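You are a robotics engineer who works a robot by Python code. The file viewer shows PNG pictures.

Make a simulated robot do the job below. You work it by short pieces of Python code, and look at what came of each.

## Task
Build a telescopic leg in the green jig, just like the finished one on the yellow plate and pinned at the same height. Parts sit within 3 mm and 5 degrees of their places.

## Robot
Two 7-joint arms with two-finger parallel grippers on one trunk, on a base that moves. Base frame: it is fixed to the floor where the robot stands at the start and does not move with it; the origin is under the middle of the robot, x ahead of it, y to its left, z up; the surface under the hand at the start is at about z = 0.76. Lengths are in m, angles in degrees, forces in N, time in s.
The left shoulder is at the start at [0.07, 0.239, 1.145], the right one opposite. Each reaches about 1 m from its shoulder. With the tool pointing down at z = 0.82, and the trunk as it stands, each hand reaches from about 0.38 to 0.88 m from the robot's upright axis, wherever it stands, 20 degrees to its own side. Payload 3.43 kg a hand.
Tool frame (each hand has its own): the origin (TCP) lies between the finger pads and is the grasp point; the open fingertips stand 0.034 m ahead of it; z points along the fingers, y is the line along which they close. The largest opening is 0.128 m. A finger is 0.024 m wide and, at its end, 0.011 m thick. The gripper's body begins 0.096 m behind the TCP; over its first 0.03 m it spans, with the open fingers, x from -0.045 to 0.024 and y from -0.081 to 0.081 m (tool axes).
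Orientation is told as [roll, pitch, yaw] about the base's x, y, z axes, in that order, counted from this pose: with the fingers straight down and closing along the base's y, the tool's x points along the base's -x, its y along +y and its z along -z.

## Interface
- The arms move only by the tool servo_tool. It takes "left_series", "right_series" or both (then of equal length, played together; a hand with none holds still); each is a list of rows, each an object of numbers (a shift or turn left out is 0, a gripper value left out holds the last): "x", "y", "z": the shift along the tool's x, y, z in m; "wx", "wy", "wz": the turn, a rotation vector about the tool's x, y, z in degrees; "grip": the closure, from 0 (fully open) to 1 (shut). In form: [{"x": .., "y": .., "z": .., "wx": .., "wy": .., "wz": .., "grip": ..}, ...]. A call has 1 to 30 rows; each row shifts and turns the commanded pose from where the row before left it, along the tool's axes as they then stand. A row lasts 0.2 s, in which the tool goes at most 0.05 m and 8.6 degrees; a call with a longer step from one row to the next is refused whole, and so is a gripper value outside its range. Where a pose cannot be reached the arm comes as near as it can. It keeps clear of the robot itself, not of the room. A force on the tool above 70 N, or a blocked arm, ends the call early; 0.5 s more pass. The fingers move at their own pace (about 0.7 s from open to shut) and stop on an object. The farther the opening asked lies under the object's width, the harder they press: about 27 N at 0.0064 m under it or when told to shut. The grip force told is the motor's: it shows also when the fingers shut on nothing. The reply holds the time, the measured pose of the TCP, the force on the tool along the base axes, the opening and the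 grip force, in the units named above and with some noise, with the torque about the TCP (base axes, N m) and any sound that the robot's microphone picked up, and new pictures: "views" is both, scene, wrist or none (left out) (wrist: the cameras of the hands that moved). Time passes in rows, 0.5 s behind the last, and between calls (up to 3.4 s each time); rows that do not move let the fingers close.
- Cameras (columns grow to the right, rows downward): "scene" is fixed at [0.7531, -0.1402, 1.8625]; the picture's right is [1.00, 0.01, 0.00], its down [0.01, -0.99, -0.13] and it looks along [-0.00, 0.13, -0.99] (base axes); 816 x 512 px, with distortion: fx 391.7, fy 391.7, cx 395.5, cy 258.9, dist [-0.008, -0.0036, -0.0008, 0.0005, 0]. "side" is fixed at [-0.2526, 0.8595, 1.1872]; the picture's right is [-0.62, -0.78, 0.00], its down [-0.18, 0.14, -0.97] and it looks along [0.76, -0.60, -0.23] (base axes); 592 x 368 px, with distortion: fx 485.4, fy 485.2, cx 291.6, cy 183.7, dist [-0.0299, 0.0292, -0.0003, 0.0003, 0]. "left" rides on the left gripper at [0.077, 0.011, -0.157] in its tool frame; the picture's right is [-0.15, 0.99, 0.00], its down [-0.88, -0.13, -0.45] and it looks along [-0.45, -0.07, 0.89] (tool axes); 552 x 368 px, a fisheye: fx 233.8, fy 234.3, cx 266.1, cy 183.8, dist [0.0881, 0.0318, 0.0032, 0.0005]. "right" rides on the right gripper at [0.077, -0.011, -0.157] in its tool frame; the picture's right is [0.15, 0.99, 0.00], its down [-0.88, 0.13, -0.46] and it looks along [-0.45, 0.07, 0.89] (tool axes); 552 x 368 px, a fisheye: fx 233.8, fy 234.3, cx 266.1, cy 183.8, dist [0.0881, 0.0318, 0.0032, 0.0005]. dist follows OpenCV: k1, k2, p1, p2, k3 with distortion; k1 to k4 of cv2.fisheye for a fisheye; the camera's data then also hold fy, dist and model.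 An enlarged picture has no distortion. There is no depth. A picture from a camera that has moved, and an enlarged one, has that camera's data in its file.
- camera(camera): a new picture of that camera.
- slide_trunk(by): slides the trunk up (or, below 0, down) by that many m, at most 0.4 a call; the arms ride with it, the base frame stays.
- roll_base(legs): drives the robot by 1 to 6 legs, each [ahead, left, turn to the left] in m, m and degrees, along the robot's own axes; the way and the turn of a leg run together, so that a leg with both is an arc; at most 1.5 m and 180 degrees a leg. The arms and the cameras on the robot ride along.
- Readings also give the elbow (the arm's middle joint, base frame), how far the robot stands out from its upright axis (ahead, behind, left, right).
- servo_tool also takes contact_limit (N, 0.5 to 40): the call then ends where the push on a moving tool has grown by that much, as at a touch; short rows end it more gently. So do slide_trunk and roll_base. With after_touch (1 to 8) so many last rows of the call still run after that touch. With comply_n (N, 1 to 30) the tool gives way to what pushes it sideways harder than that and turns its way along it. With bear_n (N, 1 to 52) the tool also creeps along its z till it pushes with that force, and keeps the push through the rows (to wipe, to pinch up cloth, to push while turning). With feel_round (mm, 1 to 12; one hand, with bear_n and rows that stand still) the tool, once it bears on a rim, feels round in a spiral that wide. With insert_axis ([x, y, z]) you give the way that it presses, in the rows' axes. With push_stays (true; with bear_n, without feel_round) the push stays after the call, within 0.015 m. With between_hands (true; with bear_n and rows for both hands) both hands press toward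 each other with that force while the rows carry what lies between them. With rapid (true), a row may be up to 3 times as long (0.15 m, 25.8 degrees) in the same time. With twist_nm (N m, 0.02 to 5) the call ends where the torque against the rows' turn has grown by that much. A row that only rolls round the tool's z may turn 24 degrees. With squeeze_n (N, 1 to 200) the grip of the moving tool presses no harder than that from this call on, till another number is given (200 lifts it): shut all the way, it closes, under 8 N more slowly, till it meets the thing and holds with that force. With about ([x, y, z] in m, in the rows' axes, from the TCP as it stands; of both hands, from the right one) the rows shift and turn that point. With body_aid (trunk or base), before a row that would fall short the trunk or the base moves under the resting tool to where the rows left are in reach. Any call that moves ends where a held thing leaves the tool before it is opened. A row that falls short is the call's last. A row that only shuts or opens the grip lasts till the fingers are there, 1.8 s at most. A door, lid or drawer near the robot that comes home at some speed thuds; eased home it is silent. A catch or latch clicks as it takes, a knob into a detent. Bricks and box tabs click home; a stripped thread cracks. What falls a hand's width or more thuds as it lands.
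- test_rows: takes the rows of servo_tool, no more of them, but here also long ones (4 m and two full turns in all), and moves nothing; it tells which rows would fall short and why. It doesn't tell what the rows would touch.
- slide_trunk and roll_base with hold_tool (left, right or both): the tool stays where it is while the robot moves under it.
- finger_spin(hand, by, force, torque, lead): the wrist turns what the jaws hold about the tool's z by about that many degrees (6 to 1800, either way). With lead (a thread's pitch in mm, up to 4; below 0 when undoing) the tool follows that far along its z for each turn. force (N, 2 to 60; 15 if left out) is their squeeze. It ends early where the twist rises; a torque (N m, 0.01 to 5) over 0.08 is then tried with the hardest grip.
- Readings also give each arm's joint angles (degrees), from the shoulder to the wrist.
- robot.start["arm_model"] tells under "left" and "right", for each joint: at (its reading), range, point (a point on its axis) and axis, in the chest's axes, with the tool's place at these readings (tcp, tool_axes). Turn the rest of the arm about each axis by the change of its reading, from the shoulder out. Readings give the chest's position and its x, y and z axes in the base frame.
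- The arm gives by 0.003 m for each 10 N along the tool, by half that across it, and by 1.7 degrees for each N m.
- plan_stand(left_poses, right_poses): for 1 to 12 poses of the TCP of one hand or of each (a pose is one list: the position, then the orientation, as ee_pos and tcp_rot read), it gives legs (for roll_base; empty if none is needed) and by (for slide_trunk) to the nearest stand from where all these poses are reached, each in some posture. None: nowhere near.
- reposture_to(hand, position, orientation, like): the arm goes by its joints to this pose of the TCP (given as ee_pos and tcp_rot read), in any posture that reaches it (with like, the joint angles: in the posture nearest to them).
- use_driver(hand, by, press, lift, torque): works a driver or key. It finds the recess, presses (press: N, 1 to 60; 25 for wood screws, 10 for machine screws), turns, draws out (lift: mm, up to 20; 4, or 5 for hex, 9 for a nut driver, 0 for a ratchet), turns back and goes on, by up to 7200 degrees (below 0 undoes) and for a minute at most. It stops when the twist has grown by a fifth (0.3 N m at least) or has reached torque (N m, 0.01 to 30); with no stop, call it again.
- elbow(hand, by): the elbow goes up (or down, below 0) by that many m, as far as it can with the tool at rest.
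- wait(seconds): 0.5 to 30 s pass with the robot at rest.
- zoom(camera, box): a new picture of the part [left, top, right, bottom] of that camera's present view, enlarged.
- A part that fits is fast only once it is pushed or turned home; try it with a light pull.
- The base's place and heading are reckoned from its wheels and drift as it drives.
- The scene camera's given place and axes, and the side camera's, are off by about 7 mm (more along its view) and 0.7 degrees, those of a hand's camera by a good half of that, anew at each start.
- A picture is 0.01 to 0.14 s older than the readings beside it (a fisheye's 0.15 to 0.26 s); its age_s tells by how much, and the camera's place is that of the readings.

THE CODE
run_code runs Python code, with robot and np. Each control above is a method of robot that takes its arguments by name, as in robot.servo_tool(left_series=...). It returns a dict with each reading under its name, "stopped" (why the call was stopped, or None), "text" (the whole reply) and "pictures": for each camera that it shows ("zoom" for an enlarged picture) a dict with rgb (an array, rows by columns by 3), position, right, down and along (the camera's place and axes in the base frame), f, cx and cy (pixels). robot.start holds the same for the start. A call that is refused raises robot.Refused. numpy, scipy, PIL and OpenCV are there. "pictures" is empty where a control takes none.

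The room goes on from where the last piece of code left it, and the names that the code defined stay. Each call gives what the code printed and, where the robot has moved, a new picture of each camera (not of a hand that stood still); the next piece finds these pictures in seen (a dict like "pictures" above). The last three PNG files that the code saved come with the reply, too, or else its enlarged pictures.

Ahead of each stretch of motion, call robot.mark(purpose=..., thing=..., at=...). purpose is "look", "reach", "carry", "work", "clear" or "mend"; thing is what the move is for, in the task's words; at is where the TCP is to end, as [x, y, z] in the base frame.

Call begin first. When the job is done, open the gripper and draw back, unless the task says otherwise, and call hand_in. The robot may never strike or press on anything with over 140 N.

Request:
begin()

```text
The code runs in /workdir/runs/start0.
time_s: 0.0
left_ee_pos: [0.6163, 0.1778, 1.0943]
left_tcp_rot: [0.0, 0.0, 0.0]
left_contact_force: [0.0, 0.2, 0.4]
left_torque: [0.0, 0.01, 0.0]
left_opening: 0.1281
left_grip_force: 0.0
left_joint angles: [94.3, 31.2, -66.6, 93.2, 95.3, -115.3, 64.0]
left_elbow: [0.4503, 0.4364, 1.1879]
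right_ee_pos: [0.4662, -0.2369, 1.0087]
right_tcp_rot: [0.2, 0.1, -0.1]
right_contact_force: [0.1, -0.4, -0.3]
right_torque: [0.03, 0.03, 0.01]
right_opening: 0.1277
right_grip_force: 0.0
right_joint angles: [78.3, 46.2, -55.8, 127.8, -80.4, 115.2, -98.7]
right_elbow: [0.3848, -0.5283, 1.0971]
trunk travel left (down, up): [-0.625, 0.315]
robot x, y, heading: [0.0009, 0.0026, 0.2]
stands out: [0.672, 0.299, 0.519, 0.613]
chest position: [0.0045, -0.0012, 1.1443]
chest axes: [[1.0, 0.0, -0.0043], [0.0, 1.0, 0.0004], [0.0043, -0.0004, 1.0]]
at 0 s; pictures: scene, right, left, side
```

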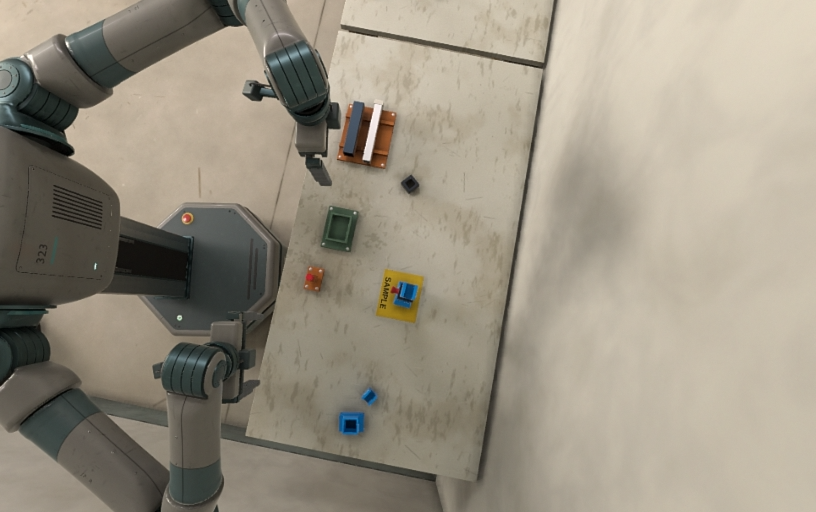

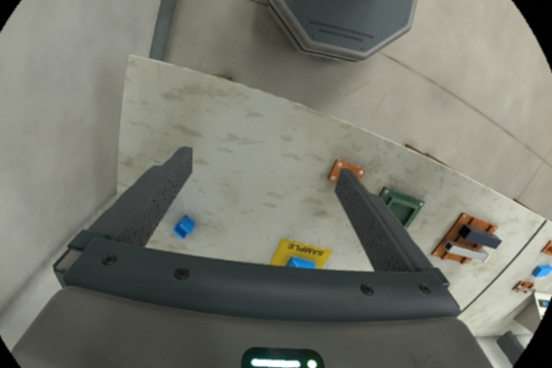

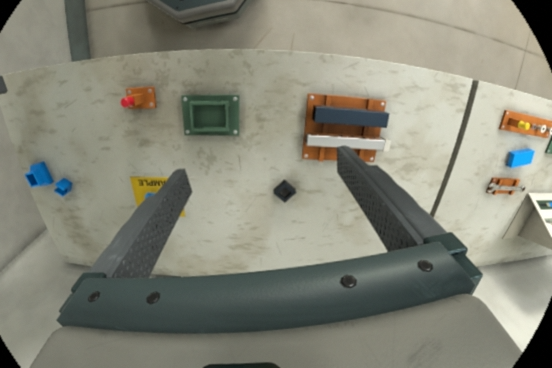

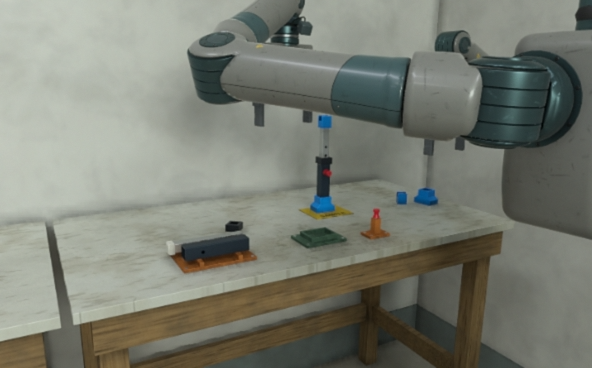

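```python
import os
print(robot.start.keys())
print(robot.start['arm_model'])
from PIL import Image
def sv(p,name):
    Image.fromarray(np.asarray(p['rgb']).astype(np.uint8)).save(name)
Z={}
def zz(cam,box,name):
    r=robot.zoom(camera=cam,box=box)
    p=r['pictures']['zoom']; Z[name]=p
    sv(p,name+'.png'); print(name,{k:(v if k!='rgb' else v.shape) for k,v in p.items()})
    return p
zz('side',[280,105,370,225],'s_sample')
zz('side',[160,205,270,280],'s_tubes')
zz('side',[350,175,450,245],'s_right')
```

```text
dict_keys(['stopped', 'text', 'time_s', 'left_ee_pos', 'left_tcp_rot', 'left_contact_force', 'left_torque', 'left_opening', 'left_grip_force', 'left_joint angles', 'left_elbow', 'right_ee_pos', 'right_tcp_rot', 'right_contact_force', 'right_torque', 'right_opening', 'right_grip_force', 'right_joint angles', 'right_elbow', 'trunk travel left (down, up)', 'robot x, y, heading', 'stands out', 'chest position', 'chest axes', 'pictures', 'arm_model'])
{'left': {'at': [94.26, 31.18, -66.56, 93.17, 95.34, -115.26, 63.97], 'range': [[-66.0, 170.0], [-23.0, 147.0], [-147.0, 147.0], [2.0, 144.0], [-164.0, 164.0], [-115.0, 115.0], [-172.0, 172.0]], 'point': [[0.0651, 0.1637, 0.0006], [0.0651, 0.2399, 0.0006], [0.1747, 0.3064, 0.0092], [0.445, 0.436, 0.0434], [0.516, 0.364, 0.0927], [0.6063, 0.1781, 0.1911], [0.6067, 0.1781, 0.1361]], 'axis': [[0.0, -1.0, 0.0004], [-0.0785, 0.0004, 0.9969], [-0.8529, -0.5177, -0.067], [0.2774, -0.3407, -0.8983], [-0.3945, 0.8122, -0.4298], [-0.8981, -0.4398, -0.0069], [-0.0077, 0.0, 1.0]], 'slides': [False, False, False, False, False, False, False], 'tcp': [0.6081, 0.1781, -0.0449], 'tool_axes': [[-1.0, -0.001, -0.0077], [-0.001, 1.0, 0.0], [0.0077, 0.0, -1.0]]}, 'right': {'at': [78.34, 46.23, -55.75, 127.79, -80.38, 115.15, -98.67], 'range':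 [[-66.0, 170.0], [-23.0, 147.0], [-147.0, 147.0], [2.0, 144.0], [-164.0, 164.0], [-115.0, 115.0], [-172.0, 172.0]], 'point': [[0.0651, -0.1629, 0.0007], [0.0651, -0.239, 0.0007], [0.1523, -0.3318, -0.0168], [0.3784, -0.5297, -0.0437], [0.4243, -0.4405, 0.0074], [0.4552, -0.2358, 0.1049], [0.4555, -0.2358, 0.0499]], 'axis': [[0.0, -1.0, 0.0004], [-0.198, -0.0004, -0.9802], [0.6781, -0.7221, -0.1367], [-0.2347, -0.389, 0.8909], [0.1349, 0.8945, 0.4261], [-0.9883, 0.1521, -0.0064], [0.0065, 0.0002, -1.0]], 'slides': [False, False, False, False, False, False, False], 'tcp': [0.4567, -0.2357, -0.1311], 'tool_axes': [[-1.0, 0.0014, -0.0065], [0.0014, 1.0, 0.0002], [0.0065, 0.0002, -1.0]]}}
s_sample {'position': array([-0.2526,  0.8595,  1.1872]), 'right': array([-0.6208, -0.784 ,  0.    ]), 'down': array([-0.1829,  0.1449, -0.9724]), 'along': array([ 0.7623, -0.6037, -0.2333]), 'f': 1507.3, 'cx': 192.1, 'cy': 244.7, 'age_s': 0.033, 'rgb': (373, 592, 3)}
s_tubes {'position': array([-0.2526,  0.8595,  1.1872]), 'right': array([-0.6208, -0.784 ,  0.    ]), 'down': array([-0.1829,  0.1449, -0.9724]), 'along': array([ 0.7623, -0.6037, -0.2333]), 'f': 2403.6, 'cx': 676.3, 'cy': -105.7, 'age_s': 0.033, 'rgb': (373, 592, 3)}
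s_right {'position': array([-0.2526,  0.8595,  1.1872]), 'right': array([-0.6208, -0.784 ,  0.    ]), 'down': array([-0.1829,  0.1449, -0.9724]), 'along': array([ 0.7623, -0.6037, -0.2333]), 'f': 2579.8, 'cx': -281.5, 'cy': 46.2, 'age_s': 0.033, 'rgb': (373, 592, 3)}
at 0 s; pictures: s_sample.png, s_tubes.png, s_right.png
```

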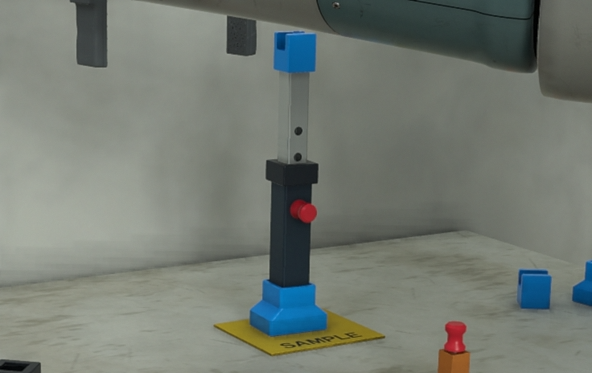

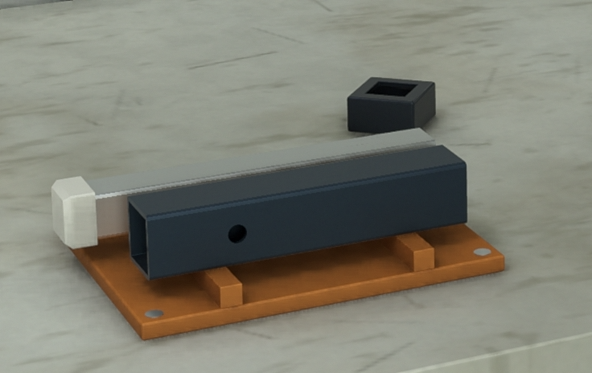

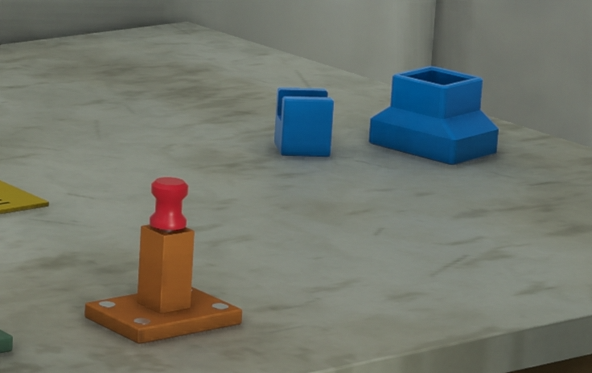

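```python
zz('scene',[320,90,440,200],'t_tubes')
zz('scene',[290,195,440,330],'t_mid')
zz('scene',[320,375,400,445],'t_foot')
```

```text
t_tubes {'position': array([ 0.7531, -0.1402,  1.8625]), 'right': array([1.    , 0.0085, 0.    ]), 'down': array([ 0.0084, -0.9917, -0.1284]), 'along': array([-0.0011,  0.1284, -0.9917]), 'f': 1812.3, 'cx': 480.0, 'cy': 782.4, 'age_s': 0.041, 'rgb': (510, 816, 3)}
t_mid {'position': array([ 0.7531, -0.1402,  1.8625]), 'right': array([1.    , 0.0085, 0.    ]), 'down': array([ 0.0084, -0.9917, -0.1284]), 'along': array([-0.0011,  0.1284, -0.9917]), 'f': 1478.3, 'cx': 523.4, 'cy': 241.0, 'age_s': 0.041, 'rgb': (510, 816, 3)}
t_foot {'position': array([ 0.7531, -0.1402,  1.8625]), 'right': array([1.    , 0.0085, 0.    ]), 'down': array([ 0.0084, -0.9917, -0.1284]), 'along': array([-0.0011,  0.1284, -0.9917]), 'f': 2830.5, 'cx': 665.7, 'cy': -840.1, 'age_s': 0.041, 'rgb': (510, 816, 3)}
at 0 s; pictures: t_tubes.png, t_mid.png, t_foot.png
```

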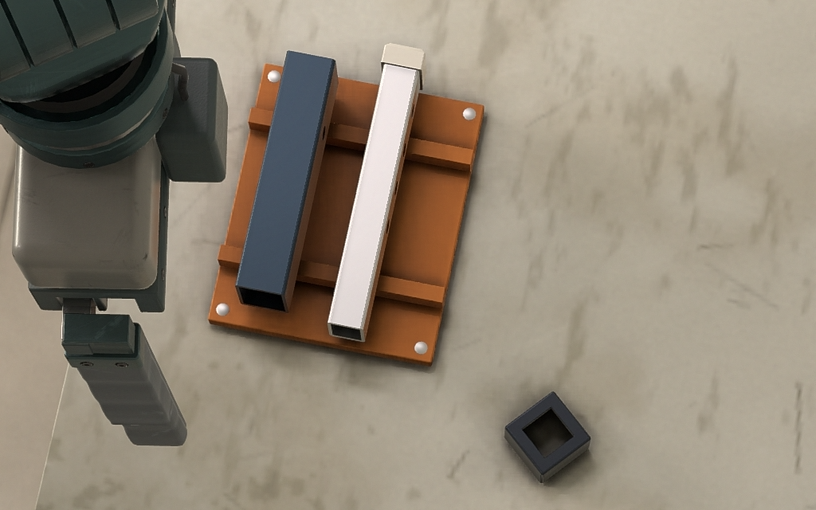

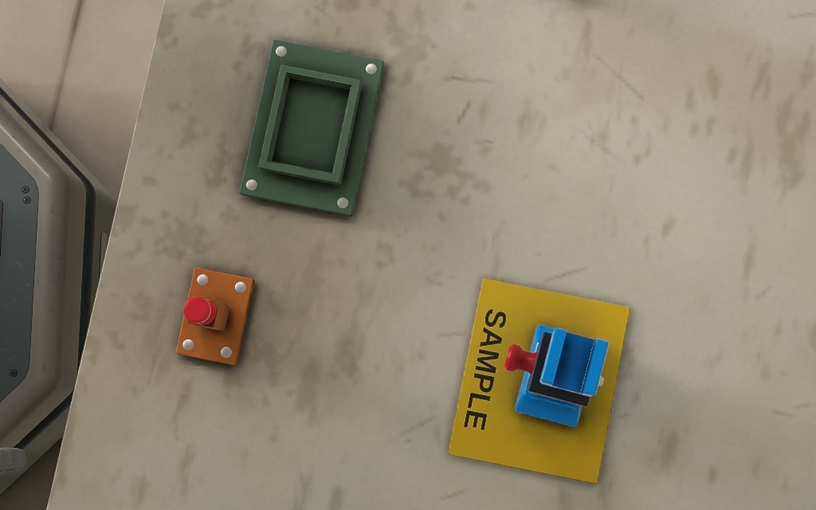

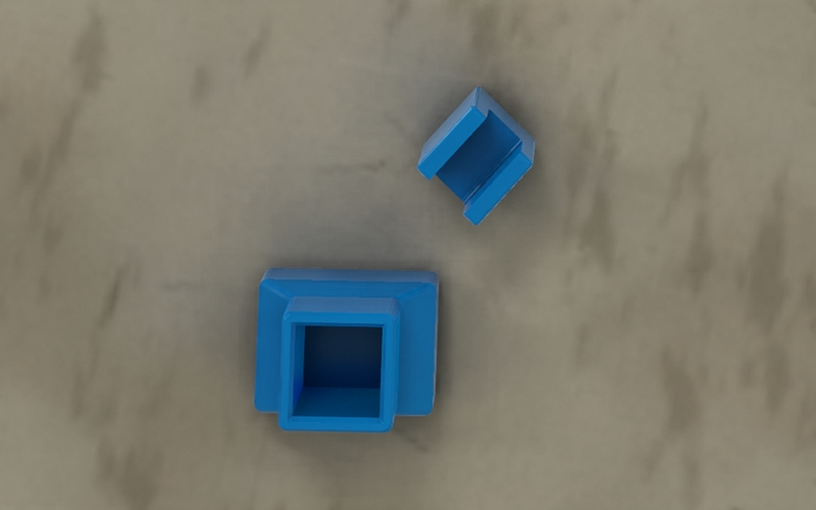

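```python
zz('left',[295,85,400,170],'l_tubes')
zz('left',[110,70,250,150],'l_jig')
zz('left',[255,165,315,215],'l_collar')
```

```text
l_tubes {'position': array([0.5398, 0.1872, 1.2498]), 'right': array([ 1.451e-01,  9.894e-01, -5.000e-04]), 'down': array([ 0.881 , -0.1291,  0.4551]), 'along': array([ 0.4502, -0.0665, -0.8904]), 'f': 1050.6, 'cx': -130.8, 'cy': 558.2, 'age_s': 0.218, 'rgb': (552, 552, 3)}
l_jig {'position': array([0.5398, 0.1872, 1.2498]), 'right': array([ 1.451e-01,  9.894e-01, -5.000e-04]), 'down': array([ 0.881 , -0.1291,  0.4551]), 'along': array([ 0.4502, -0.0665, -0.8904]), 'f': 763.2, 'cx': 604.6, 'cy': 551.2, 'age_s': 0.218, 'rgb': (552, 552, 3)}
l_collar {'position': array([0.5398, 0.1872, 1.2498]), 'right': array([ 1.451e-01,  9.894e-01, -5.000e-04]), 'down': array([ 0.881 , -0.1291,  0.4551]), 'along': array([ 0.4502, -0.0665, -0.8904]), 'f': 2059.2, 'cx': 106.2, 'cy': 220.6, 'age_s': 0.218, 'rgb': (552, 552, 3)}
at 0 s; pictures: l_tubes.png, l_jig.png, l_collar.png
```

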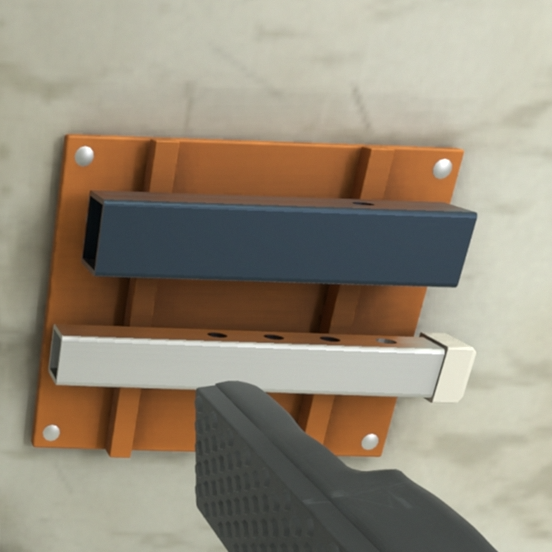

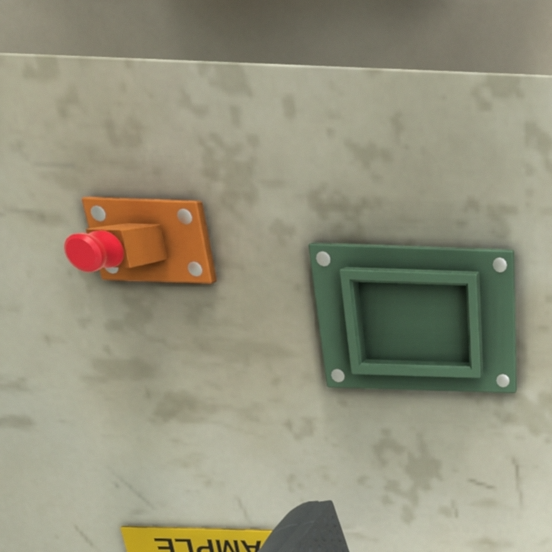

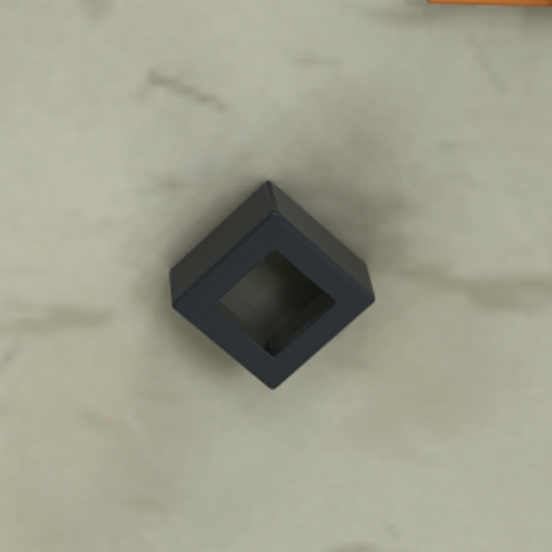

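```python
zz('side',[300,110,350,165],'s_sample_top')
zz('side',[300,145,350,200],'s_sample_mid')
zz('side',[297,172,357,225],'s_sample_bot')
```

```text
s_sample_top {'position': array([-0.2526,  0.8595,  1.1872]), 'right': array([-0.6208, -0.784 ,  0.    ]), 'down': array([-0.1829,  0.1449, -0.9724]), 'along': array([ 0.7623, -0.6037, -0.2333]), 'f': 3286.9, 'cx': 69.6, 'cy': 499.6, 'age_s': 0.033, 'rgb': (373, 592, 3)}
s_sample_mid {'position': array([-0.2526,  0.8595,  1.1872]), 'right': array([-0.6208, -0.784 ,  0.    ]), 'down': array([-0.1829,  0.1449, -0.9724]), 'along': array([ 0.7623, -0.6037, -0.2333]), 'f': 3286.9, 'cx': 69.6, 'cy': 262.4, 'age_s': 0.033, 'rgb': (373, 592, 3)}
s_sample_bot {'position': array([-0.2526,  0.8595,  1.1872]), 'right': array([-0.6208, -0.784 ,  0.    ]), 'down': array([-0.1829,  0.1449, -0.9724]), 'along': array([ 0.7623, -0.6037, -0.2333]), 'f': 3415.5, 'cx': 46.8, 'cy': 82.3, 'age_s': 0.033, 'rgb': (373, 592, 3)}
at 0 s; pictures: s_sample_top.png, s_sample_mid.png, s_sample_bot.png
```

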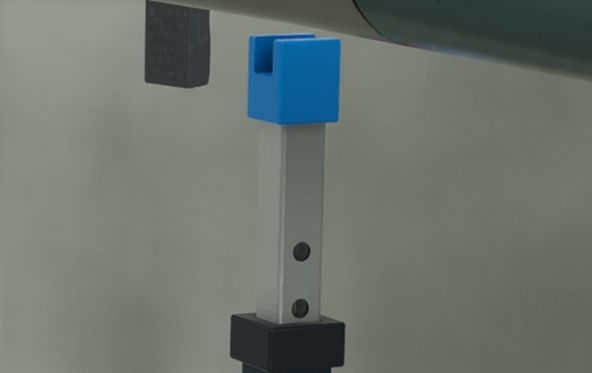

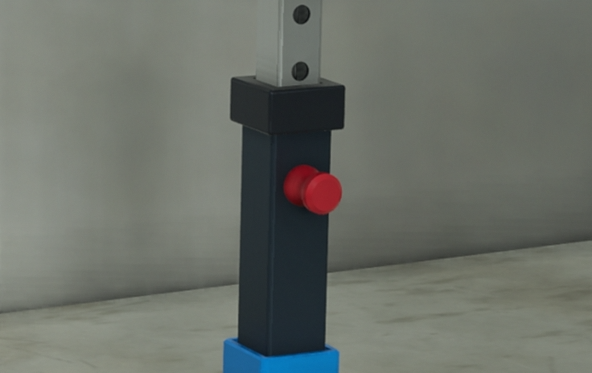

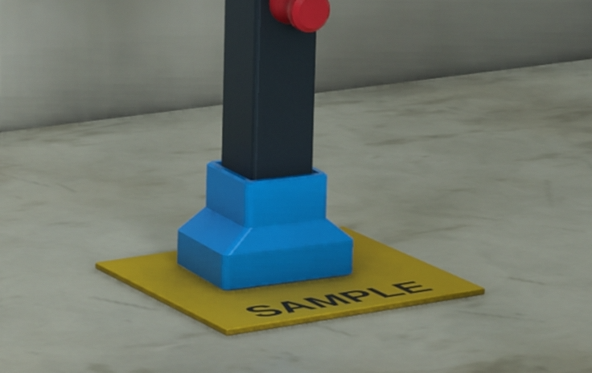

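```python
zz('scene',[365,265,435,330],'t_sample')
zz('scene',[300,200,370,300],'t_jig')
zz('side',[285,205,395,255],'s_jig')
```

```text
t_sample {'position': array([ 0.7531, -0.1402,  1.8625]), 'right': array([1.    , 0.0085, 0.    ]), 'down': array([ 0.0084, -0.9917, -0.1284]), 'along': array([-0.0011,  0.1284, -0.9917]), 'f': 3070.0, 'cx': 372.7, 'cy': -47.9, 'age_s': 0.041, 'rgb': (510, 816, 3)}
t_jig {'position': array([ 0.7531, -0.1402,  1.8625]), 'right': array([1.    , 0.0085, 0.    ]), 'down': array([ 0.0084, -0.9917, -0.1284]), 'along': array([-0.0011,  0.1284, -0.9917]), 'f': 1996.4, 'cx': 716.4, 'cy': 300.0, 'age_s': 0.041, 'rgb': (510, 816, 3)}
s_jig {'position': array([-0.2526,  0.8595,  1.1872]), 'right': array([-0.6208, -0.784 ,  0.    ]), 'down': array([-0.1829,  0.1449, -0.9724]), 'along': array([ 0.7623, -0.6037, -0.2333]), 'f': 2606.9, 'cx': 35.5, 'cy': -62.7, 'age_s': 0.033, 'rgb': (373, 592, 3)}
at 0 s; pictures: t_sample.png, t_jig.png, s_jig.png
```

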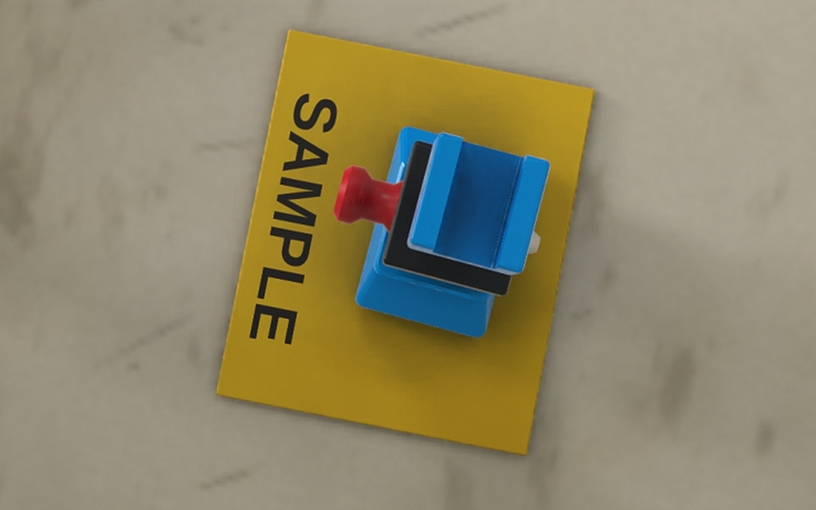

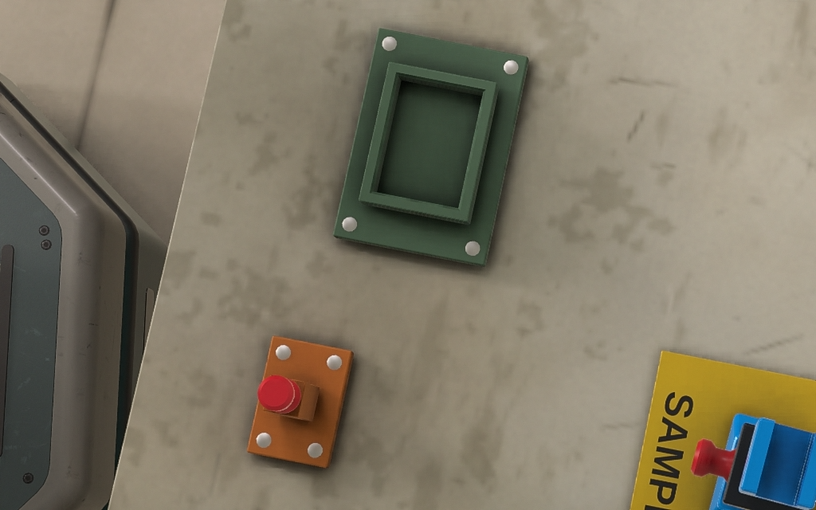

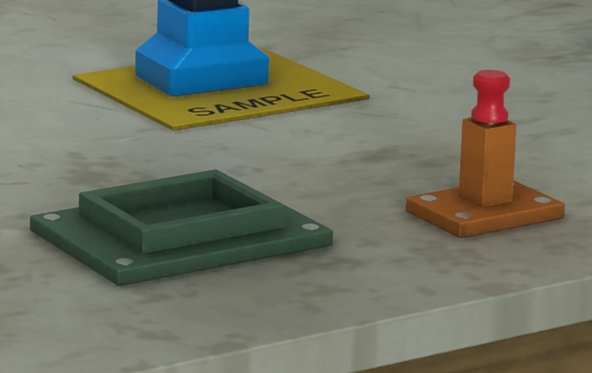

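```python
zz('right',[425,205,510,275],'r_tubes')
zz('right',[320,150,435,235],'r_jig')
zz('left',[15,150,85,210],'l_foot')
```

```text
r_tubes {'position': array([ 0.3878, -0.2488,  1.1647]), 'right': array([-0.1454,  0.9893,  0.001 ]), 'down': array([0.8813, 0.129 , 0.4546]), 'along': array([ 0.4496,  0.067 , -0.8907]), 'f': 820.7, 'cx': -627.4, 'cy': 14.0, 'age_s': 0.201, 'rgb': (552, 552, 3)}
r_jig {'position': array([ 0.3878, -0.2488,  1.1647]), 'right': array([-0.1454,  0.9893,  0.001 ]), 'down': array([0.8813, 0.129 , 0.4546]), 'along': array([ 0.4496,  0.067 , -0.8907]), 'f': 920.8, 'cx': -215.2, 'cy': 235.9, 'age_s': 0.201, 'rgb': (552, 552, 3)}
l_foot {'position': array([0.5398, 0.1872, 1.2498]), 'right': array([ 1.451e-01,  9.894e-01, -5.000e-04]), 'down': array([ 0.881 , -0.1291,  0.4551]), 'along': array([ 0.4502, -0.0665, -0.8904]), 'f': 998.7, 'cx': 1450.9, 'cy': 297.7, 'age_s': 0.218, 'rgb': (552, 552, 3)}
at 0 s; pictures: r_tubes.png, r_jig.png, l_foot.png
```

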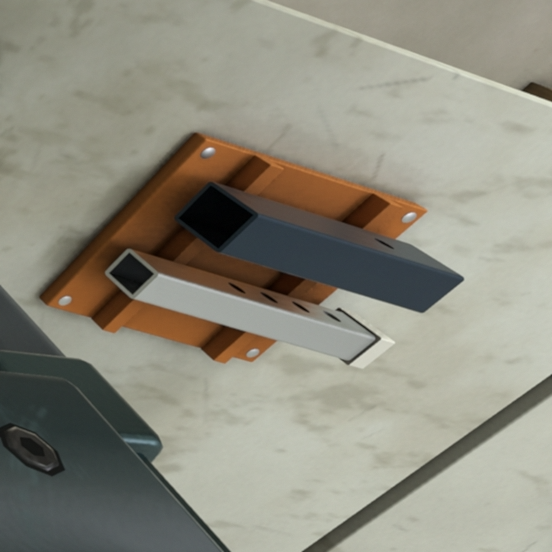

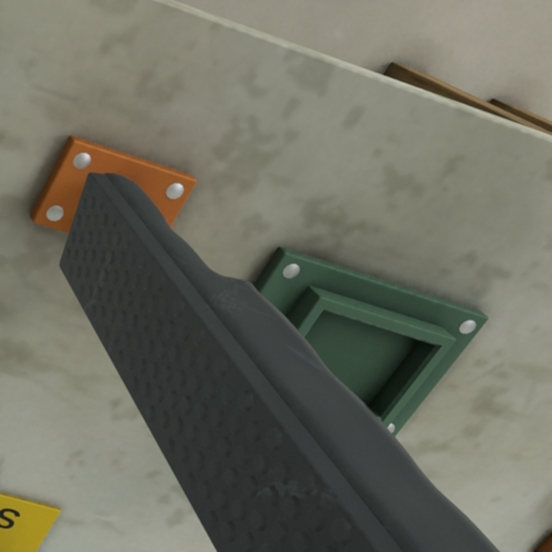

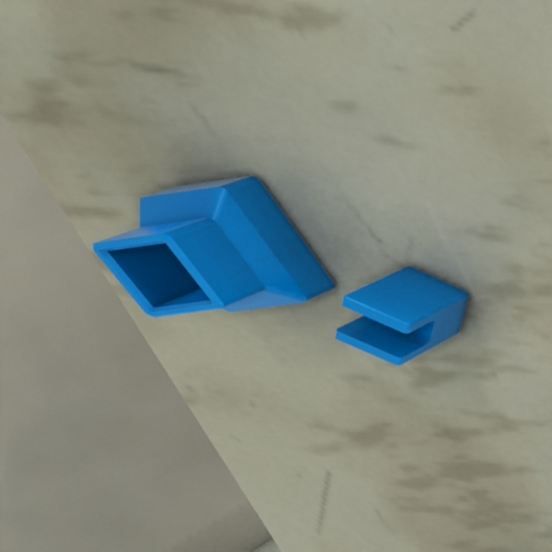

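```python
import cv2, pickle
from scipy.spatial.transform import Rotation as Rot
from scipy.optimize import least_squares
np.set_printoptions(precision=4,suppress=True,linewidth=160)
CAM={'s':'side','t':'scene','l':'left','r':'right'}
CAL={c:np.zeros(6) for c in 'stlr'}   # offsets in camera frame: t(3), rotvec(3)
PCAL={}
def campose(name,cal=None,pc=None):
    p=Z[name]; cal=CAL if cal is None else cal; pc=PCAL if pc is None else pc
    if '_R' not in p:
        R=np.array([p['right'],p['down'],p['along']]).T
        u,s,vt=np.linalg.svd(R); p['_R']=u@vt
    R=p['_R']; d=cal[name[0]]+pc.get(name,0)
    return np.array(p['position'])+R@d[:3], R@Rot.from_rotvec(d[3:]).as_matrix()
def proj(name,X,cal=None,pc=None):
    c,R=campose(name,cal,pc); p=Z[name]
    Y=(np.asarray(X,float)-c)@R
    return np.stack([p['f']*Y[...,0]/Y[...,2]+p['cx'],p['f']*Y[...,1]/Y[...,2]+p['cy']],-1)
def ray(name,uv):
    c,R=campose(name); p=Z[name]
    d=R@np.array([(uv[0]-p['cx'])/p['f'],(uv[1]-p['cy'])/p['f'],1]); return c,d/np.linalg.norm(d)
def onz(name,uv,z):
    c,d=ray(name,uv); return c+d*(z-c[2])/d[2]
def tri(obs):
    A=np.zeros((3,3));b=np.zeros(3)
    for n,uv in obs.items():
        c,d=ray(n,uv);M=np.eye(3)-np.outer(d,d);A+=M;b+=M@c
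    X=np.linalg.solve(A,b); return X
def blob(name,uv,r=16):
    im=np.asarray(Z[name]['rgb']).astype(float); u,v=int(uv[0]),int(uv[1])
    P=im[v-r:v+r+1,u-r:u+r+1]
    ch=P[...,2]
    c0=np.median(ch[r-2:r+3,r-2:r+3]); bg=np.percentile(ch,30)
    m=(ch>bg+0.4*(c0-bg)).astype(np.uint8)
    n,lab=cv2.connectedComponents(m,connectivity=4); m=lab==lab[r,r]
    ys,xs=np.nonzero(m)
    o=np.array([xs.mean()+u-r,ys.mean()+v-r])
    return o if np.linalg.norm(o-uv)<2.5 else np.array(uv,float)
OBS={
'RA':{'t_tubes':(274,76),'l_tubes':(443,168),'s_tubes':(154,314),'r_tubes':(409,217)},
'RB':{'t_tubes':(222,309),'l_tubes':(84,156),'s_tubes':(482,252),'r_tubes':(208,152)},
'RC':{'t_tubes':(469,114),'l_tubes':(370,441),'r_tubes':(253,353)},
'RD':{'t_tubes':(421,348),'l_tubes':(51,432),'r_tubes':(65,301)},
'JA':{'t_jig':(389,44),'l_jig':(500,265),'s_jig':(124,261),'r_jig':(468,327)},
'JB':{'t_jig':(349,224),'l_jig':(323,259),'s_jig':(310,227),'r_jig':(291,271)},
'JC':{'t_jig':(511,67),'l_jig':(503,381),'s_jig':(52,216)},
'JD':{'t_jig':(472,248),'l_jig':(338,376)},
'PA':{'t_jig':(283,352),'l_jig':(185,216),'s_jig':(463,215),'r_jig':(175,191)},
'PB':{'t_jig':(264,440),'l_jig':(98,214),'s_jig':(543,200),'r_jig':(82,160)},
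'PC':{'t_jig':(334,362),'l_jig':(195,269),'s_jig':(428,198)},
'PD':{'t_jig':(315,450),'r_jig':(55,213)}}
for k in OBS:
    for n in OBS[k]:
        OBS[k][n]=blob(n,OBS[k][n])
OBS.update({
'S1':{'t_sample':(289,30),'s_sample_bot':(226,331),'l_jig':(122,527)},
'S2':{'t_sample':(594,89),'s_sample_bot':(96,264)},
'S3':{'t_sample':(217,393),'s_sample_bot':(484,290)},
'F1':{'t_foot':(294,323),'l_foot':(165,243)},
'F2':{'t_foot':(383,326),'l_foot':(212,302)},
'F3':{'t_foot':(380,418),'l_foot':(154,308)},
'F4':{'t_foot':(291,415),'l_foot':(107,252)},
})
def BA(verbose=True):
    keys=list(OBS); X0=np.array([tri(OBS[k]) for k in keys])
    def unpack(x):
        return {c:x[6*i:6*i+6] for i,c in enumerate('stlr')},x[24:].reshape(-1,3)
    def res(x):
        cal,X=unpack(x); r=[]
        for k,P in zip(keys,X):
            for n,uv in OBS[k].items(): r+=list((proj(n,P,cal)-uv)/0.8)
        for c in 'stlr':
            s=1 if c in 'st' else 0.55
            r+=list(cal[c][:3]/(0.005*s))+list(cal[c][3:]/np.radians(0.45*s))
        zs=[X[keys.index(k)][2] for k in ['RA','RB','RC','RD']]; r+=list((zs-np.mean(zs))/0.0003)
        zs=[X[keys.index(k)][2] for k in ['JA','JB','JC','JD']]; r+=list((zs-np.mean(zs))/0.0003)
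        return np.array(r)
    s=least_squares(res,np.r_[np.concatenate([CAL[c] for c in 'stlr']),X0.ravel()],x_scale=0.001)
    cal,X=unpack(s.x)
    for c in cal: CAL[c]=cal[c].copy(); print(c,cal[c][:3]*1000,np.degrees(cal[c][3:]))
    for k,P in zip(keys,X):
        print(k,P,{n:np.round(proj(n,P)-uv,1).tolist() for n,uv in OBS[k].items()})
    return dict(zip(keys,X))
LM=BA()
```

```text
s [ 12.3024 189.844   73.9952] [14.3983  2.4157  5.2706]
t [-10.8155 110.7617  91.6503] [ 7.1342 -3.4434 -0.1452]
l [ 15.1417  34.116  -34.9127] [ 9.0677 -1.641  -2.2201]
r [ 27.2709   8.5831 -47.5197] [ 1.3694  1.94   -1.0748]
RA [0.5609 0.402  0.8625] {'t_tubes': [5.2, 12.1], 'l_tubes': [4.4, -5.4], 's_tubes': [-3.7, -4.4], 'r_tubes': [-1.7, -0.8]}
RB [0.5401 0.2648 0.8625] {'t_tubes': [7.2, -3.9], 'l_tubes': [-5.1, -3.5], 's_tubes': [0.5, 2.5], 'r_tubes': [2.9, 1.3]}
RC [0.6677 0.3784 0.8632] {'t_tubes': [-5.1, 7.1], 'l_tubes': [6.6, 4.1], 'r_tubes': [-2.5, -2.4]}
RD [0.6478 0.2441 0.8617] {'t_tubes': [1.2, -9.4], 'l_tubes': [-6.9, 1.1], 'r_tubes': [1.1, -2.0]}
JA [0.5267 0.1233 0.8667] {'t_jig': [5.0, -8.9], 'l_jig': [-11.5, -0.5], 's_jig': [4.5, 2.0], 'r_jig': [4.6, 3.7]}
JB [0.5124 0.0306 0.868 ] {'t_jig': [1.9, -6.7], 'l_jig': [-10.0, -0.2], 's_jig': [1.6, 4.3], 'r_jig': [2.0, 2.9]}
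JC [0.5862 0.1112 0.8737] {'t_jig': [2.1, -14.5], 'l_jig': [-20.5, 1.1], 's_jig': [-0.6, 22.4]}
JD [0.5722 0.0216 0.8667] {'t_jig': [4.0, -11.3], 'l_jig': [-13.8, -1.4]}
PA [ 0.4842 -0.0337  0.8669] {'t_jig': [-0.7, -1.9], 'l_jig': [-0.3, 1.8], 's_jig': [-0.3, -0.5], 'r_jig': [-1.1, -1.6]}
PB [ 0.4772 -0.0771  0.8688] {'t_jig': [-4.3, 1.3], 'l_jig': [2.7, 1.2], 's_jig': [-4.0, -1.8], 'r_jig': [-2.3, -1.8]}
PC [ 0.5093 -0.0382  0.871 ] {'t_jig': [-1.2, -3.9], 'l_jig': [-9.2, -0.1], 's_jig': [-4.4, 5.7]}
PD [ 0.5026 -0.0798  0.8674] {'t_jig': [-0.7, -1.9], 'r_jig': [-1.8, 0.1]}
S1 [ 0.661  -0.0501  0.9148] {'t_sample': [-17.3, 22.2], 's_sample_bot': [22.2, -26.9], 'l_jig': [77.2, 36.8]}
S2 [ 0.7524 -0.0622  0.9309] {'t_sample': [3.0, -3.3], 's_sample_bot': [6.3, 0.5]}
S3 [ 0.6448 -0.1484  0.9093] {'t_sample': [-12.8, 10.8], 's_sample_bot': [-23.1, 2.4]}
F1 [ 0.5936 -0.3576  0.9183] {'t_foot': [3.5, -0.5], 'l_foot': [-1.7, -4.4]}
F2 [ 0.6189 -0.3581  0.913 ] {'t_foot': [7.1, -1.2], 'l_foot': [-3.9, -9.3]}
F3 [ 0.6191 -0.3817  0.9157] {'t_foot': [5.5, -0.9], 'l_foot': [-3.0, -7.2]}
F4 [ 0.5944 -0.381   0.921 ] {'t_foot': [3.0, -0.4], 'l_foot': [-1.5, -3.8]}
at 0 s; pictures: none, as the robot has not moved
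```

```python
OBS['S3']['l_jig']=OBS['S1'].pop('l_jig')
for c in CAL: CAL[c]=np.zeros(6)
LM=BA()
```

```text
s [ 2.9162 -1.6169 -4.9481] [ 0.3043  0.5726 -0.3885]
t [ 3.2126  1.435  12.4481] [-0.7151  0.6498 -0.3894]
l [ 2.0904  0.4756 -0.0119] [-0.0929  0.4436  0.2165]
r [-2.1708  0.8815 -2.6281] [ 0.0943 -0.0043  0.2053]
RA [0.6325 0.427  0.7769] {'t_tubes': [0.2, 0.2], 'l_tubes': [0.3, 0.1], 's_tubes': [0.2, -0.3], 'r_tubes': [0.2, -0.2]}
RB [0.6048 0.2755 0.7771] {'t_tubes': [-0.1, 0.3], 'l_tubes': [-0.3, -0.5], 's_tubes': [-0.3, 0.4], 'r_tubes': [0.1, 0.9]}
RC [0.7547 0.4049 0.7771] {'t_tubes': [-0.2, -0.1], 'l_tubes': [0.1, 0.2], 'r_tubes': [-0.3, -0.2]}
RD [0.7273 0.2535 0.7771] {'t_tubes': [0.0, -0.1], 'l_tubes': [0.0, 0.0], 'r_tubes': [-0.1, -0.1]}
JA [0.586  0.1244 0.7773] {'t_jig': [-0.0, 0.2], 'l_jig': [-0.3, 0.2], 's_jig': [-0.2, -0.1], 'r_jig': [0.3, -0.1]}
JB [0.5677 0.0239 0.7774] {'t_jig': [-0.1, 0.1], 'l_jig': [-0.0, 0.1], 's_jig': [-0.0, 0.2], 'r_jig': [0.1, 0.1]}
JC [0.6529 0.1123 0.7774] {'t_jig': [0.0, 0.0], 'l_jig': [-0.1, -0.1], 's_jig': [-0.1, 0.1]}
JD [0.6348 0.0117 0.7774] {'t_jig': [0.0, 0.1], 'l_jig': [0.1, -0.0]}
PA [ 0.5347 -0.0461  0.7775] {'t_jig': [0.0, -0.2], 'l_jig': [0.1, 0.4], 's_jig': [0.3, -0.1], 'r_jig': [0.0, -0.3]}
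PB [ 0.5261 -0.0934  0.7777] {'t_jig': [-0.0, -0.2], 'l_jig': [0.2, 0.0], 's_jig': [0.2, -0.2], 'r_jig': [-0.2, -0.0]}
PC [ 0.5623 -0.0512  0.7776] {'t_jig': [0.0, -0.0], 'l_jig': [0.2, 0.1], 's_jig': [0.2, -0.1]}
PD [ 0.5537 -0.0985  0.778 ] {'t_jig': [-0.1, -0.2], 'r_jig': [-0.2, 0.1]}
S1 [ 0.7386 -0.0419  0.7714] {'t_sample': [0.3, -0.3], 's_sample_bot': [0.4, 0.0]}
S2 [ 0.8461 -0.0613  0.7716] {'t_sample': [-0.2, 0.2], 's_sample_bot': [-0.3, -0.0]}
S3 [ 0.7156 -0.169   0.7714] {'t_sample': [0.1, -0.0], 's_sample_bot': [-0.2, -0.0], 'l_jig': [-0.2, -0.3]}
F1 [ 0.6426 -0.4311  0.8172] {'t_foot': [-0.3, 0.1], 'l_foot': [0.2, 0.3]}
F2 [ 0.6739 -0.4318  0.8168] {'t_foot': [0.3, -0.1], 'l_foot': [-0.2, -0.3]}
F3 [ 0.6733 -0.463   0.8159] {'t_foot': [-0.4, 0.1], 'l_foot': [0.2, 0.4]}
F4 [ 0.6426 -0.4621  0.8165] {'t_foot': [0.4, -0.1], 'l_foot': [-0.2, -0.4]}
at 0 s; pictures: none, as the robot has not moved
```

```python
TH=np.radians(-10.28)
def Rz(a): return Rot.from_rotvec([0,0,a]).as_matrix()
def Rx(a): return Rot.from_rotvec([a,0,0]).as_matrix()
def Ry(a): return Rot.from_rotvec([0,a,0]).as_matrix()
RT=Rz(TH); JIG=np.mean([LM[k] for k in ['JA','JB','JC','JD']],0); JIG[2]=0
print(JIG)
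def T(X): return ((np.asarray(X)-JIG)@RT)*1000
def tt(lbl,obs):
    X=tri(obs); print(lbl,np.round(T(X),1),X,[np.round(proj(n,X)-uv,1).tolist() for n,uv in obs.items()]); return X
tt('jig rim near +y',{'t_jig':(389,62),'l_jig':(478,271),'s_jig':(142,232)})
tt('jig rim near -y',{'t_jig':(360,200),'l_jig':(340,269),'s_jig':(285,207)})
tt('jig rim far +y',{'t_jig':(497,82),'l_jig':(482,377),'s_jig':(79,193)})
tt('jig rim far -y',{'t_jig':(468,222),'l_jig':(352,374),'s_jig':(215,169)})
tt('outer top near +y',{'t_tubes':(287,50),'l_tubes':(477,213),'s_tubes':(147,217),'r_tubes':(464,279)})
tt('outer top far +y',{'t_tubes':(335,59),'l_tubes':(459,287),'s_tubes':(128,197),'r_tubes':(423,312)})
tt('outer top near -y',{'t_tubes':(237,287),'l_tubes':(103,201),'s_tubes':(467,163),'r_tubes':(257,213)})
tt('outer top far -y',{'t_tubes':(284,295),'l_tubes':(95,275),'s_tubes':(441,145),'r_tubes':(219,252)})
tt('outer bot near -y',{'t_tubes':(242,304),'l_tubes':(90,191),'s_tubes':(467,222),'r_tubes':(212,181)})
tt('inner top near -y',{'t_tubes':(328,322),'l_tubes':(62,336),'r_tubes':(158,273)})
tt('inner top far -y',{'t_tubes':(363,329),'l_tubes':(56,385),'r_tubes':(132,299)})
tt('inner bot near -y',{'t_tubes':(331,336),'l_tubes':(53,325),'r_tubes':(129,248)})
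tt('plug top near +y',{'t_tubes':(384,43),'l_tubes':(476,348),'r_tubes':(395,342)})
for i,(a,b) in enumerate([((217,335),(237,288)),((274,337),(270,297)),((330,339),(302,307)),((387,341),(333,316))]):
    tt('ihole%d'%i,{'l_tubes':a,'r_tubes':b})
tt('ohole',{'l_tubes':(363,203),'r_tubes':(385,244),'s_tubes':(237,233)})
tt('pin top',{'t_jig':(277,394),'l_jig':(84,252),'s_jig':(491,74)})
tt('sample cap near +y',{'t_sample':(439,131),'s_sample_top':(279,41)})
tt('sample cap near -y',{'t_sample':(414,244),'s_sample_top':(340,39)})
tt('sample collar near -y',{'t_sample':(386,257),'s_sample_top':(345,323)})
tt('sample collar near +y',{'t_sample':(414,141),'s_sample_top':(269,329)})
tt('sample knob end',{'t_sample':(339,192),'s_sample_mid':(324,194)})
tt('collar a',{'t_tubes':(504,430),'l_collar':(273,211)})
tt('collar b',{'t_tubes':(553,391),'l_collar':(375,299)})
tt('collar c',{'t_tubes':(591,437),'l_collar':(274,390)})
tt('collar d',{'t_tubes':(541,476),'l_collar':(172,305)})
tt('cap a',{'t_foot':(474,103),'l_foot':(411,323)})
tt('cap b',{'t_foot':(417,168),'l_foot':(344,297)})
tt('cap c',{'t_foot':(475,226),'l_foot':(335,338)})
tt('cap d',{'t_foot':(533,163),'l_foot':(400,365)})
```

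```text
[0.6103 0.0681 0.    ]
jig rim near +y [-30.4  39.3 787.6] [0.5875 0.1122 0.7876] [[-1.1, -1.4], [-1.1, 1.6], [0.1, 1.1]]
jig rim near -y [-29.5 -38.8 787.4] [0.5744 0.0352 0.7874] [[-1.1, 0.5], [-0.2, 0.4], [-1.3, 0.2]]
jig rim far +y [ 29.7  39.2 788.4] [0.6466 0.1014 0.7884] [[-0.7, -0.3], [-1.2, 0.2], [-1.5, 0.4]]
jig rim far -y [ 30.5 -38.8 788.5] [0.6334 0.0245 0.7885] [[-0.1, -0.5], [-0.3, 0.4], [0.3, 0.3]]
outer top near +y [-29.5 354.8 816.3] [0.6446 0.4225 0.8163] [[-0.3, 0.6], [-0.3, 1.0], [-1.0, -0.7], [0.2, -0.8]]
outer top far +y [ -0.8 355.5 816.1] [0.673  0.418  0.8161] [[-1.4, -0.3], [-1.8, -0.7], [-2.2, -0.8], [-1.4, 0.5]]
outer top near -y [-29.2 204.5 815.8] [0.6181 0.2746 0.8158] [[-1.5, -0.6], [-1.3, 0.8], [-0.9, 0.7], [-0.6, 0.9]]
outer top far -y [ -0.5 205.2 816.1] [0.6465 0.2701 0.8161] [[-0.9, -0.6], [-1.0, 0.3], [-0.8, 0.0], [-0.8, 0.1]]
outer bot near -y [-29.4 205.1 787.6] [0.618  0.2751 0.7876] [[-1.1, -0.5], [-0.7, -0.1], [-1.1, -0.2], [-1.3, 0.3]]
inner top near -y [ 27.5 196.9 807.6] [0.6725 0.2569 0.8076] [[-0.4, -0.1], [0.1, 0.5], [-0.4, -0.1]]
inner top far -y [ 49.  196.6 808.1] [0.6936 0.2528 0.8081] [[-0.2, -0.2], [-0.1, 0.3], [-0.2, -0.1]]
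inner bot near -y [ 27.8 196.3 787.1] [0.6727 0.2563 0.7871] [[-0.7, -0.8], [-0.1, -0.2], [-1.2, 0.3]]
plug top near +y [ 26.2 374.6 809.9] [0.703  0.432  0.8099] [[0.4, 0.1], [-0.4, -0.1], [0.7, -0.1]]
ihole0 [ 27.2 266.5 798.2] [0.6847 0.3254 0.7982] [[-0.0, 0.0], [0.0, -0.0]]
ihole1 [ 27.1 291.7 798.1] [0.689  0.3503 0.7981] [[0.2, -0.5], [-0.3, 0.3]]
ihole2 [ 27.1 316.2 798.6] [0.6935 0.3744 0.7986] [[0.1, -0.3], [-0.2, 0.2]]
ihole3 [ 27.4 341.8 798.1] [0.6982 0.3995 0.7981] [[0.1, -0.3], [-0.2, 0.2]]
ohole [-30.1 314.9 802.1] [0.6369 0.3834 0.8021] [[0.0, 0.3], [-0.3, -0.7], [-0.3, -0.6]]
pin top [ -39.5 -150.   839.8] [ 0.5447 -0.0724  0.8398] [[-1.5, -1.3], [-1.6, 2.1], [-0.3, 1.6]]
sample cap near +y [ 198.1 -128.6 1061.5] [ 0.7823 -0.0938  1.0615] [[0.2, -0.2], [0.1, 0.0]]
sample cap near -y [ 197.1 -158.5 1061.4] [ 0.776  -0.123   1.0614] [[-0.8, 0.8], [-0.7, -0.0]]
sample collar near -y [ 191.9 -161.1  938.1] [ 0.7704 -0.1247  0.9381] [[-2.0, 2.1], [-2.0, -0.1]]
sample collar near +y [ 194.2 -124.8  937.8] [ 0.7792 -0.0894  0.9378] [[0.9, -0.9], [0.8, 0.1]]
sample knob end [ 175.1 -142.2  894.6] [ 0.7572 -0.1031  0.8946] [[1.1, -1.1], [1.1, 0.1]]
collar a [142.8 159.8 786.7] [0.7794 0.1998 0.7867] [[0.7, -1.2], [-3.0, -1.5]]
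collar b [167.1 188.4 788. ] [0.8084 0.2236 0.788 ] [[0.1, -0.2], [-0.4, -0.2]]
collar c [195.  164.3 788.6] [0.8315 0.195  0.7886] [[-0.0, 0.0], [0.0, 0.0]]
collar d [170.2 135.6 787.9] [0.802  0.1712 0.7879] [[0.6, -1.0], [-2.5, -1.3]]
cap a [ 167.4 -402.9  805.7] [ 0.7032 -0.3582  0.8057] [[-0.7, 0.3], [0.6, 0.4]]
cap b [ 152.5 -428.2  807. ] [ 0.684  -0.3804  0.807 ] [[0.6, -0.3], [-0.5, -0.3]]
cap c [ 176.6 -444.   806.5] [ 0.7048 -0.4003  0.8065] [[0.2, -0.1], [-0.2, -0.1]]
cap d [ 192.3 -419.2  805.8] [ 0.7248 -0.3787  0.8058] [[-0.4, 0.2], [0.3, 0.2]]
at 0 s; pictures: none, as the robot has not moved
```

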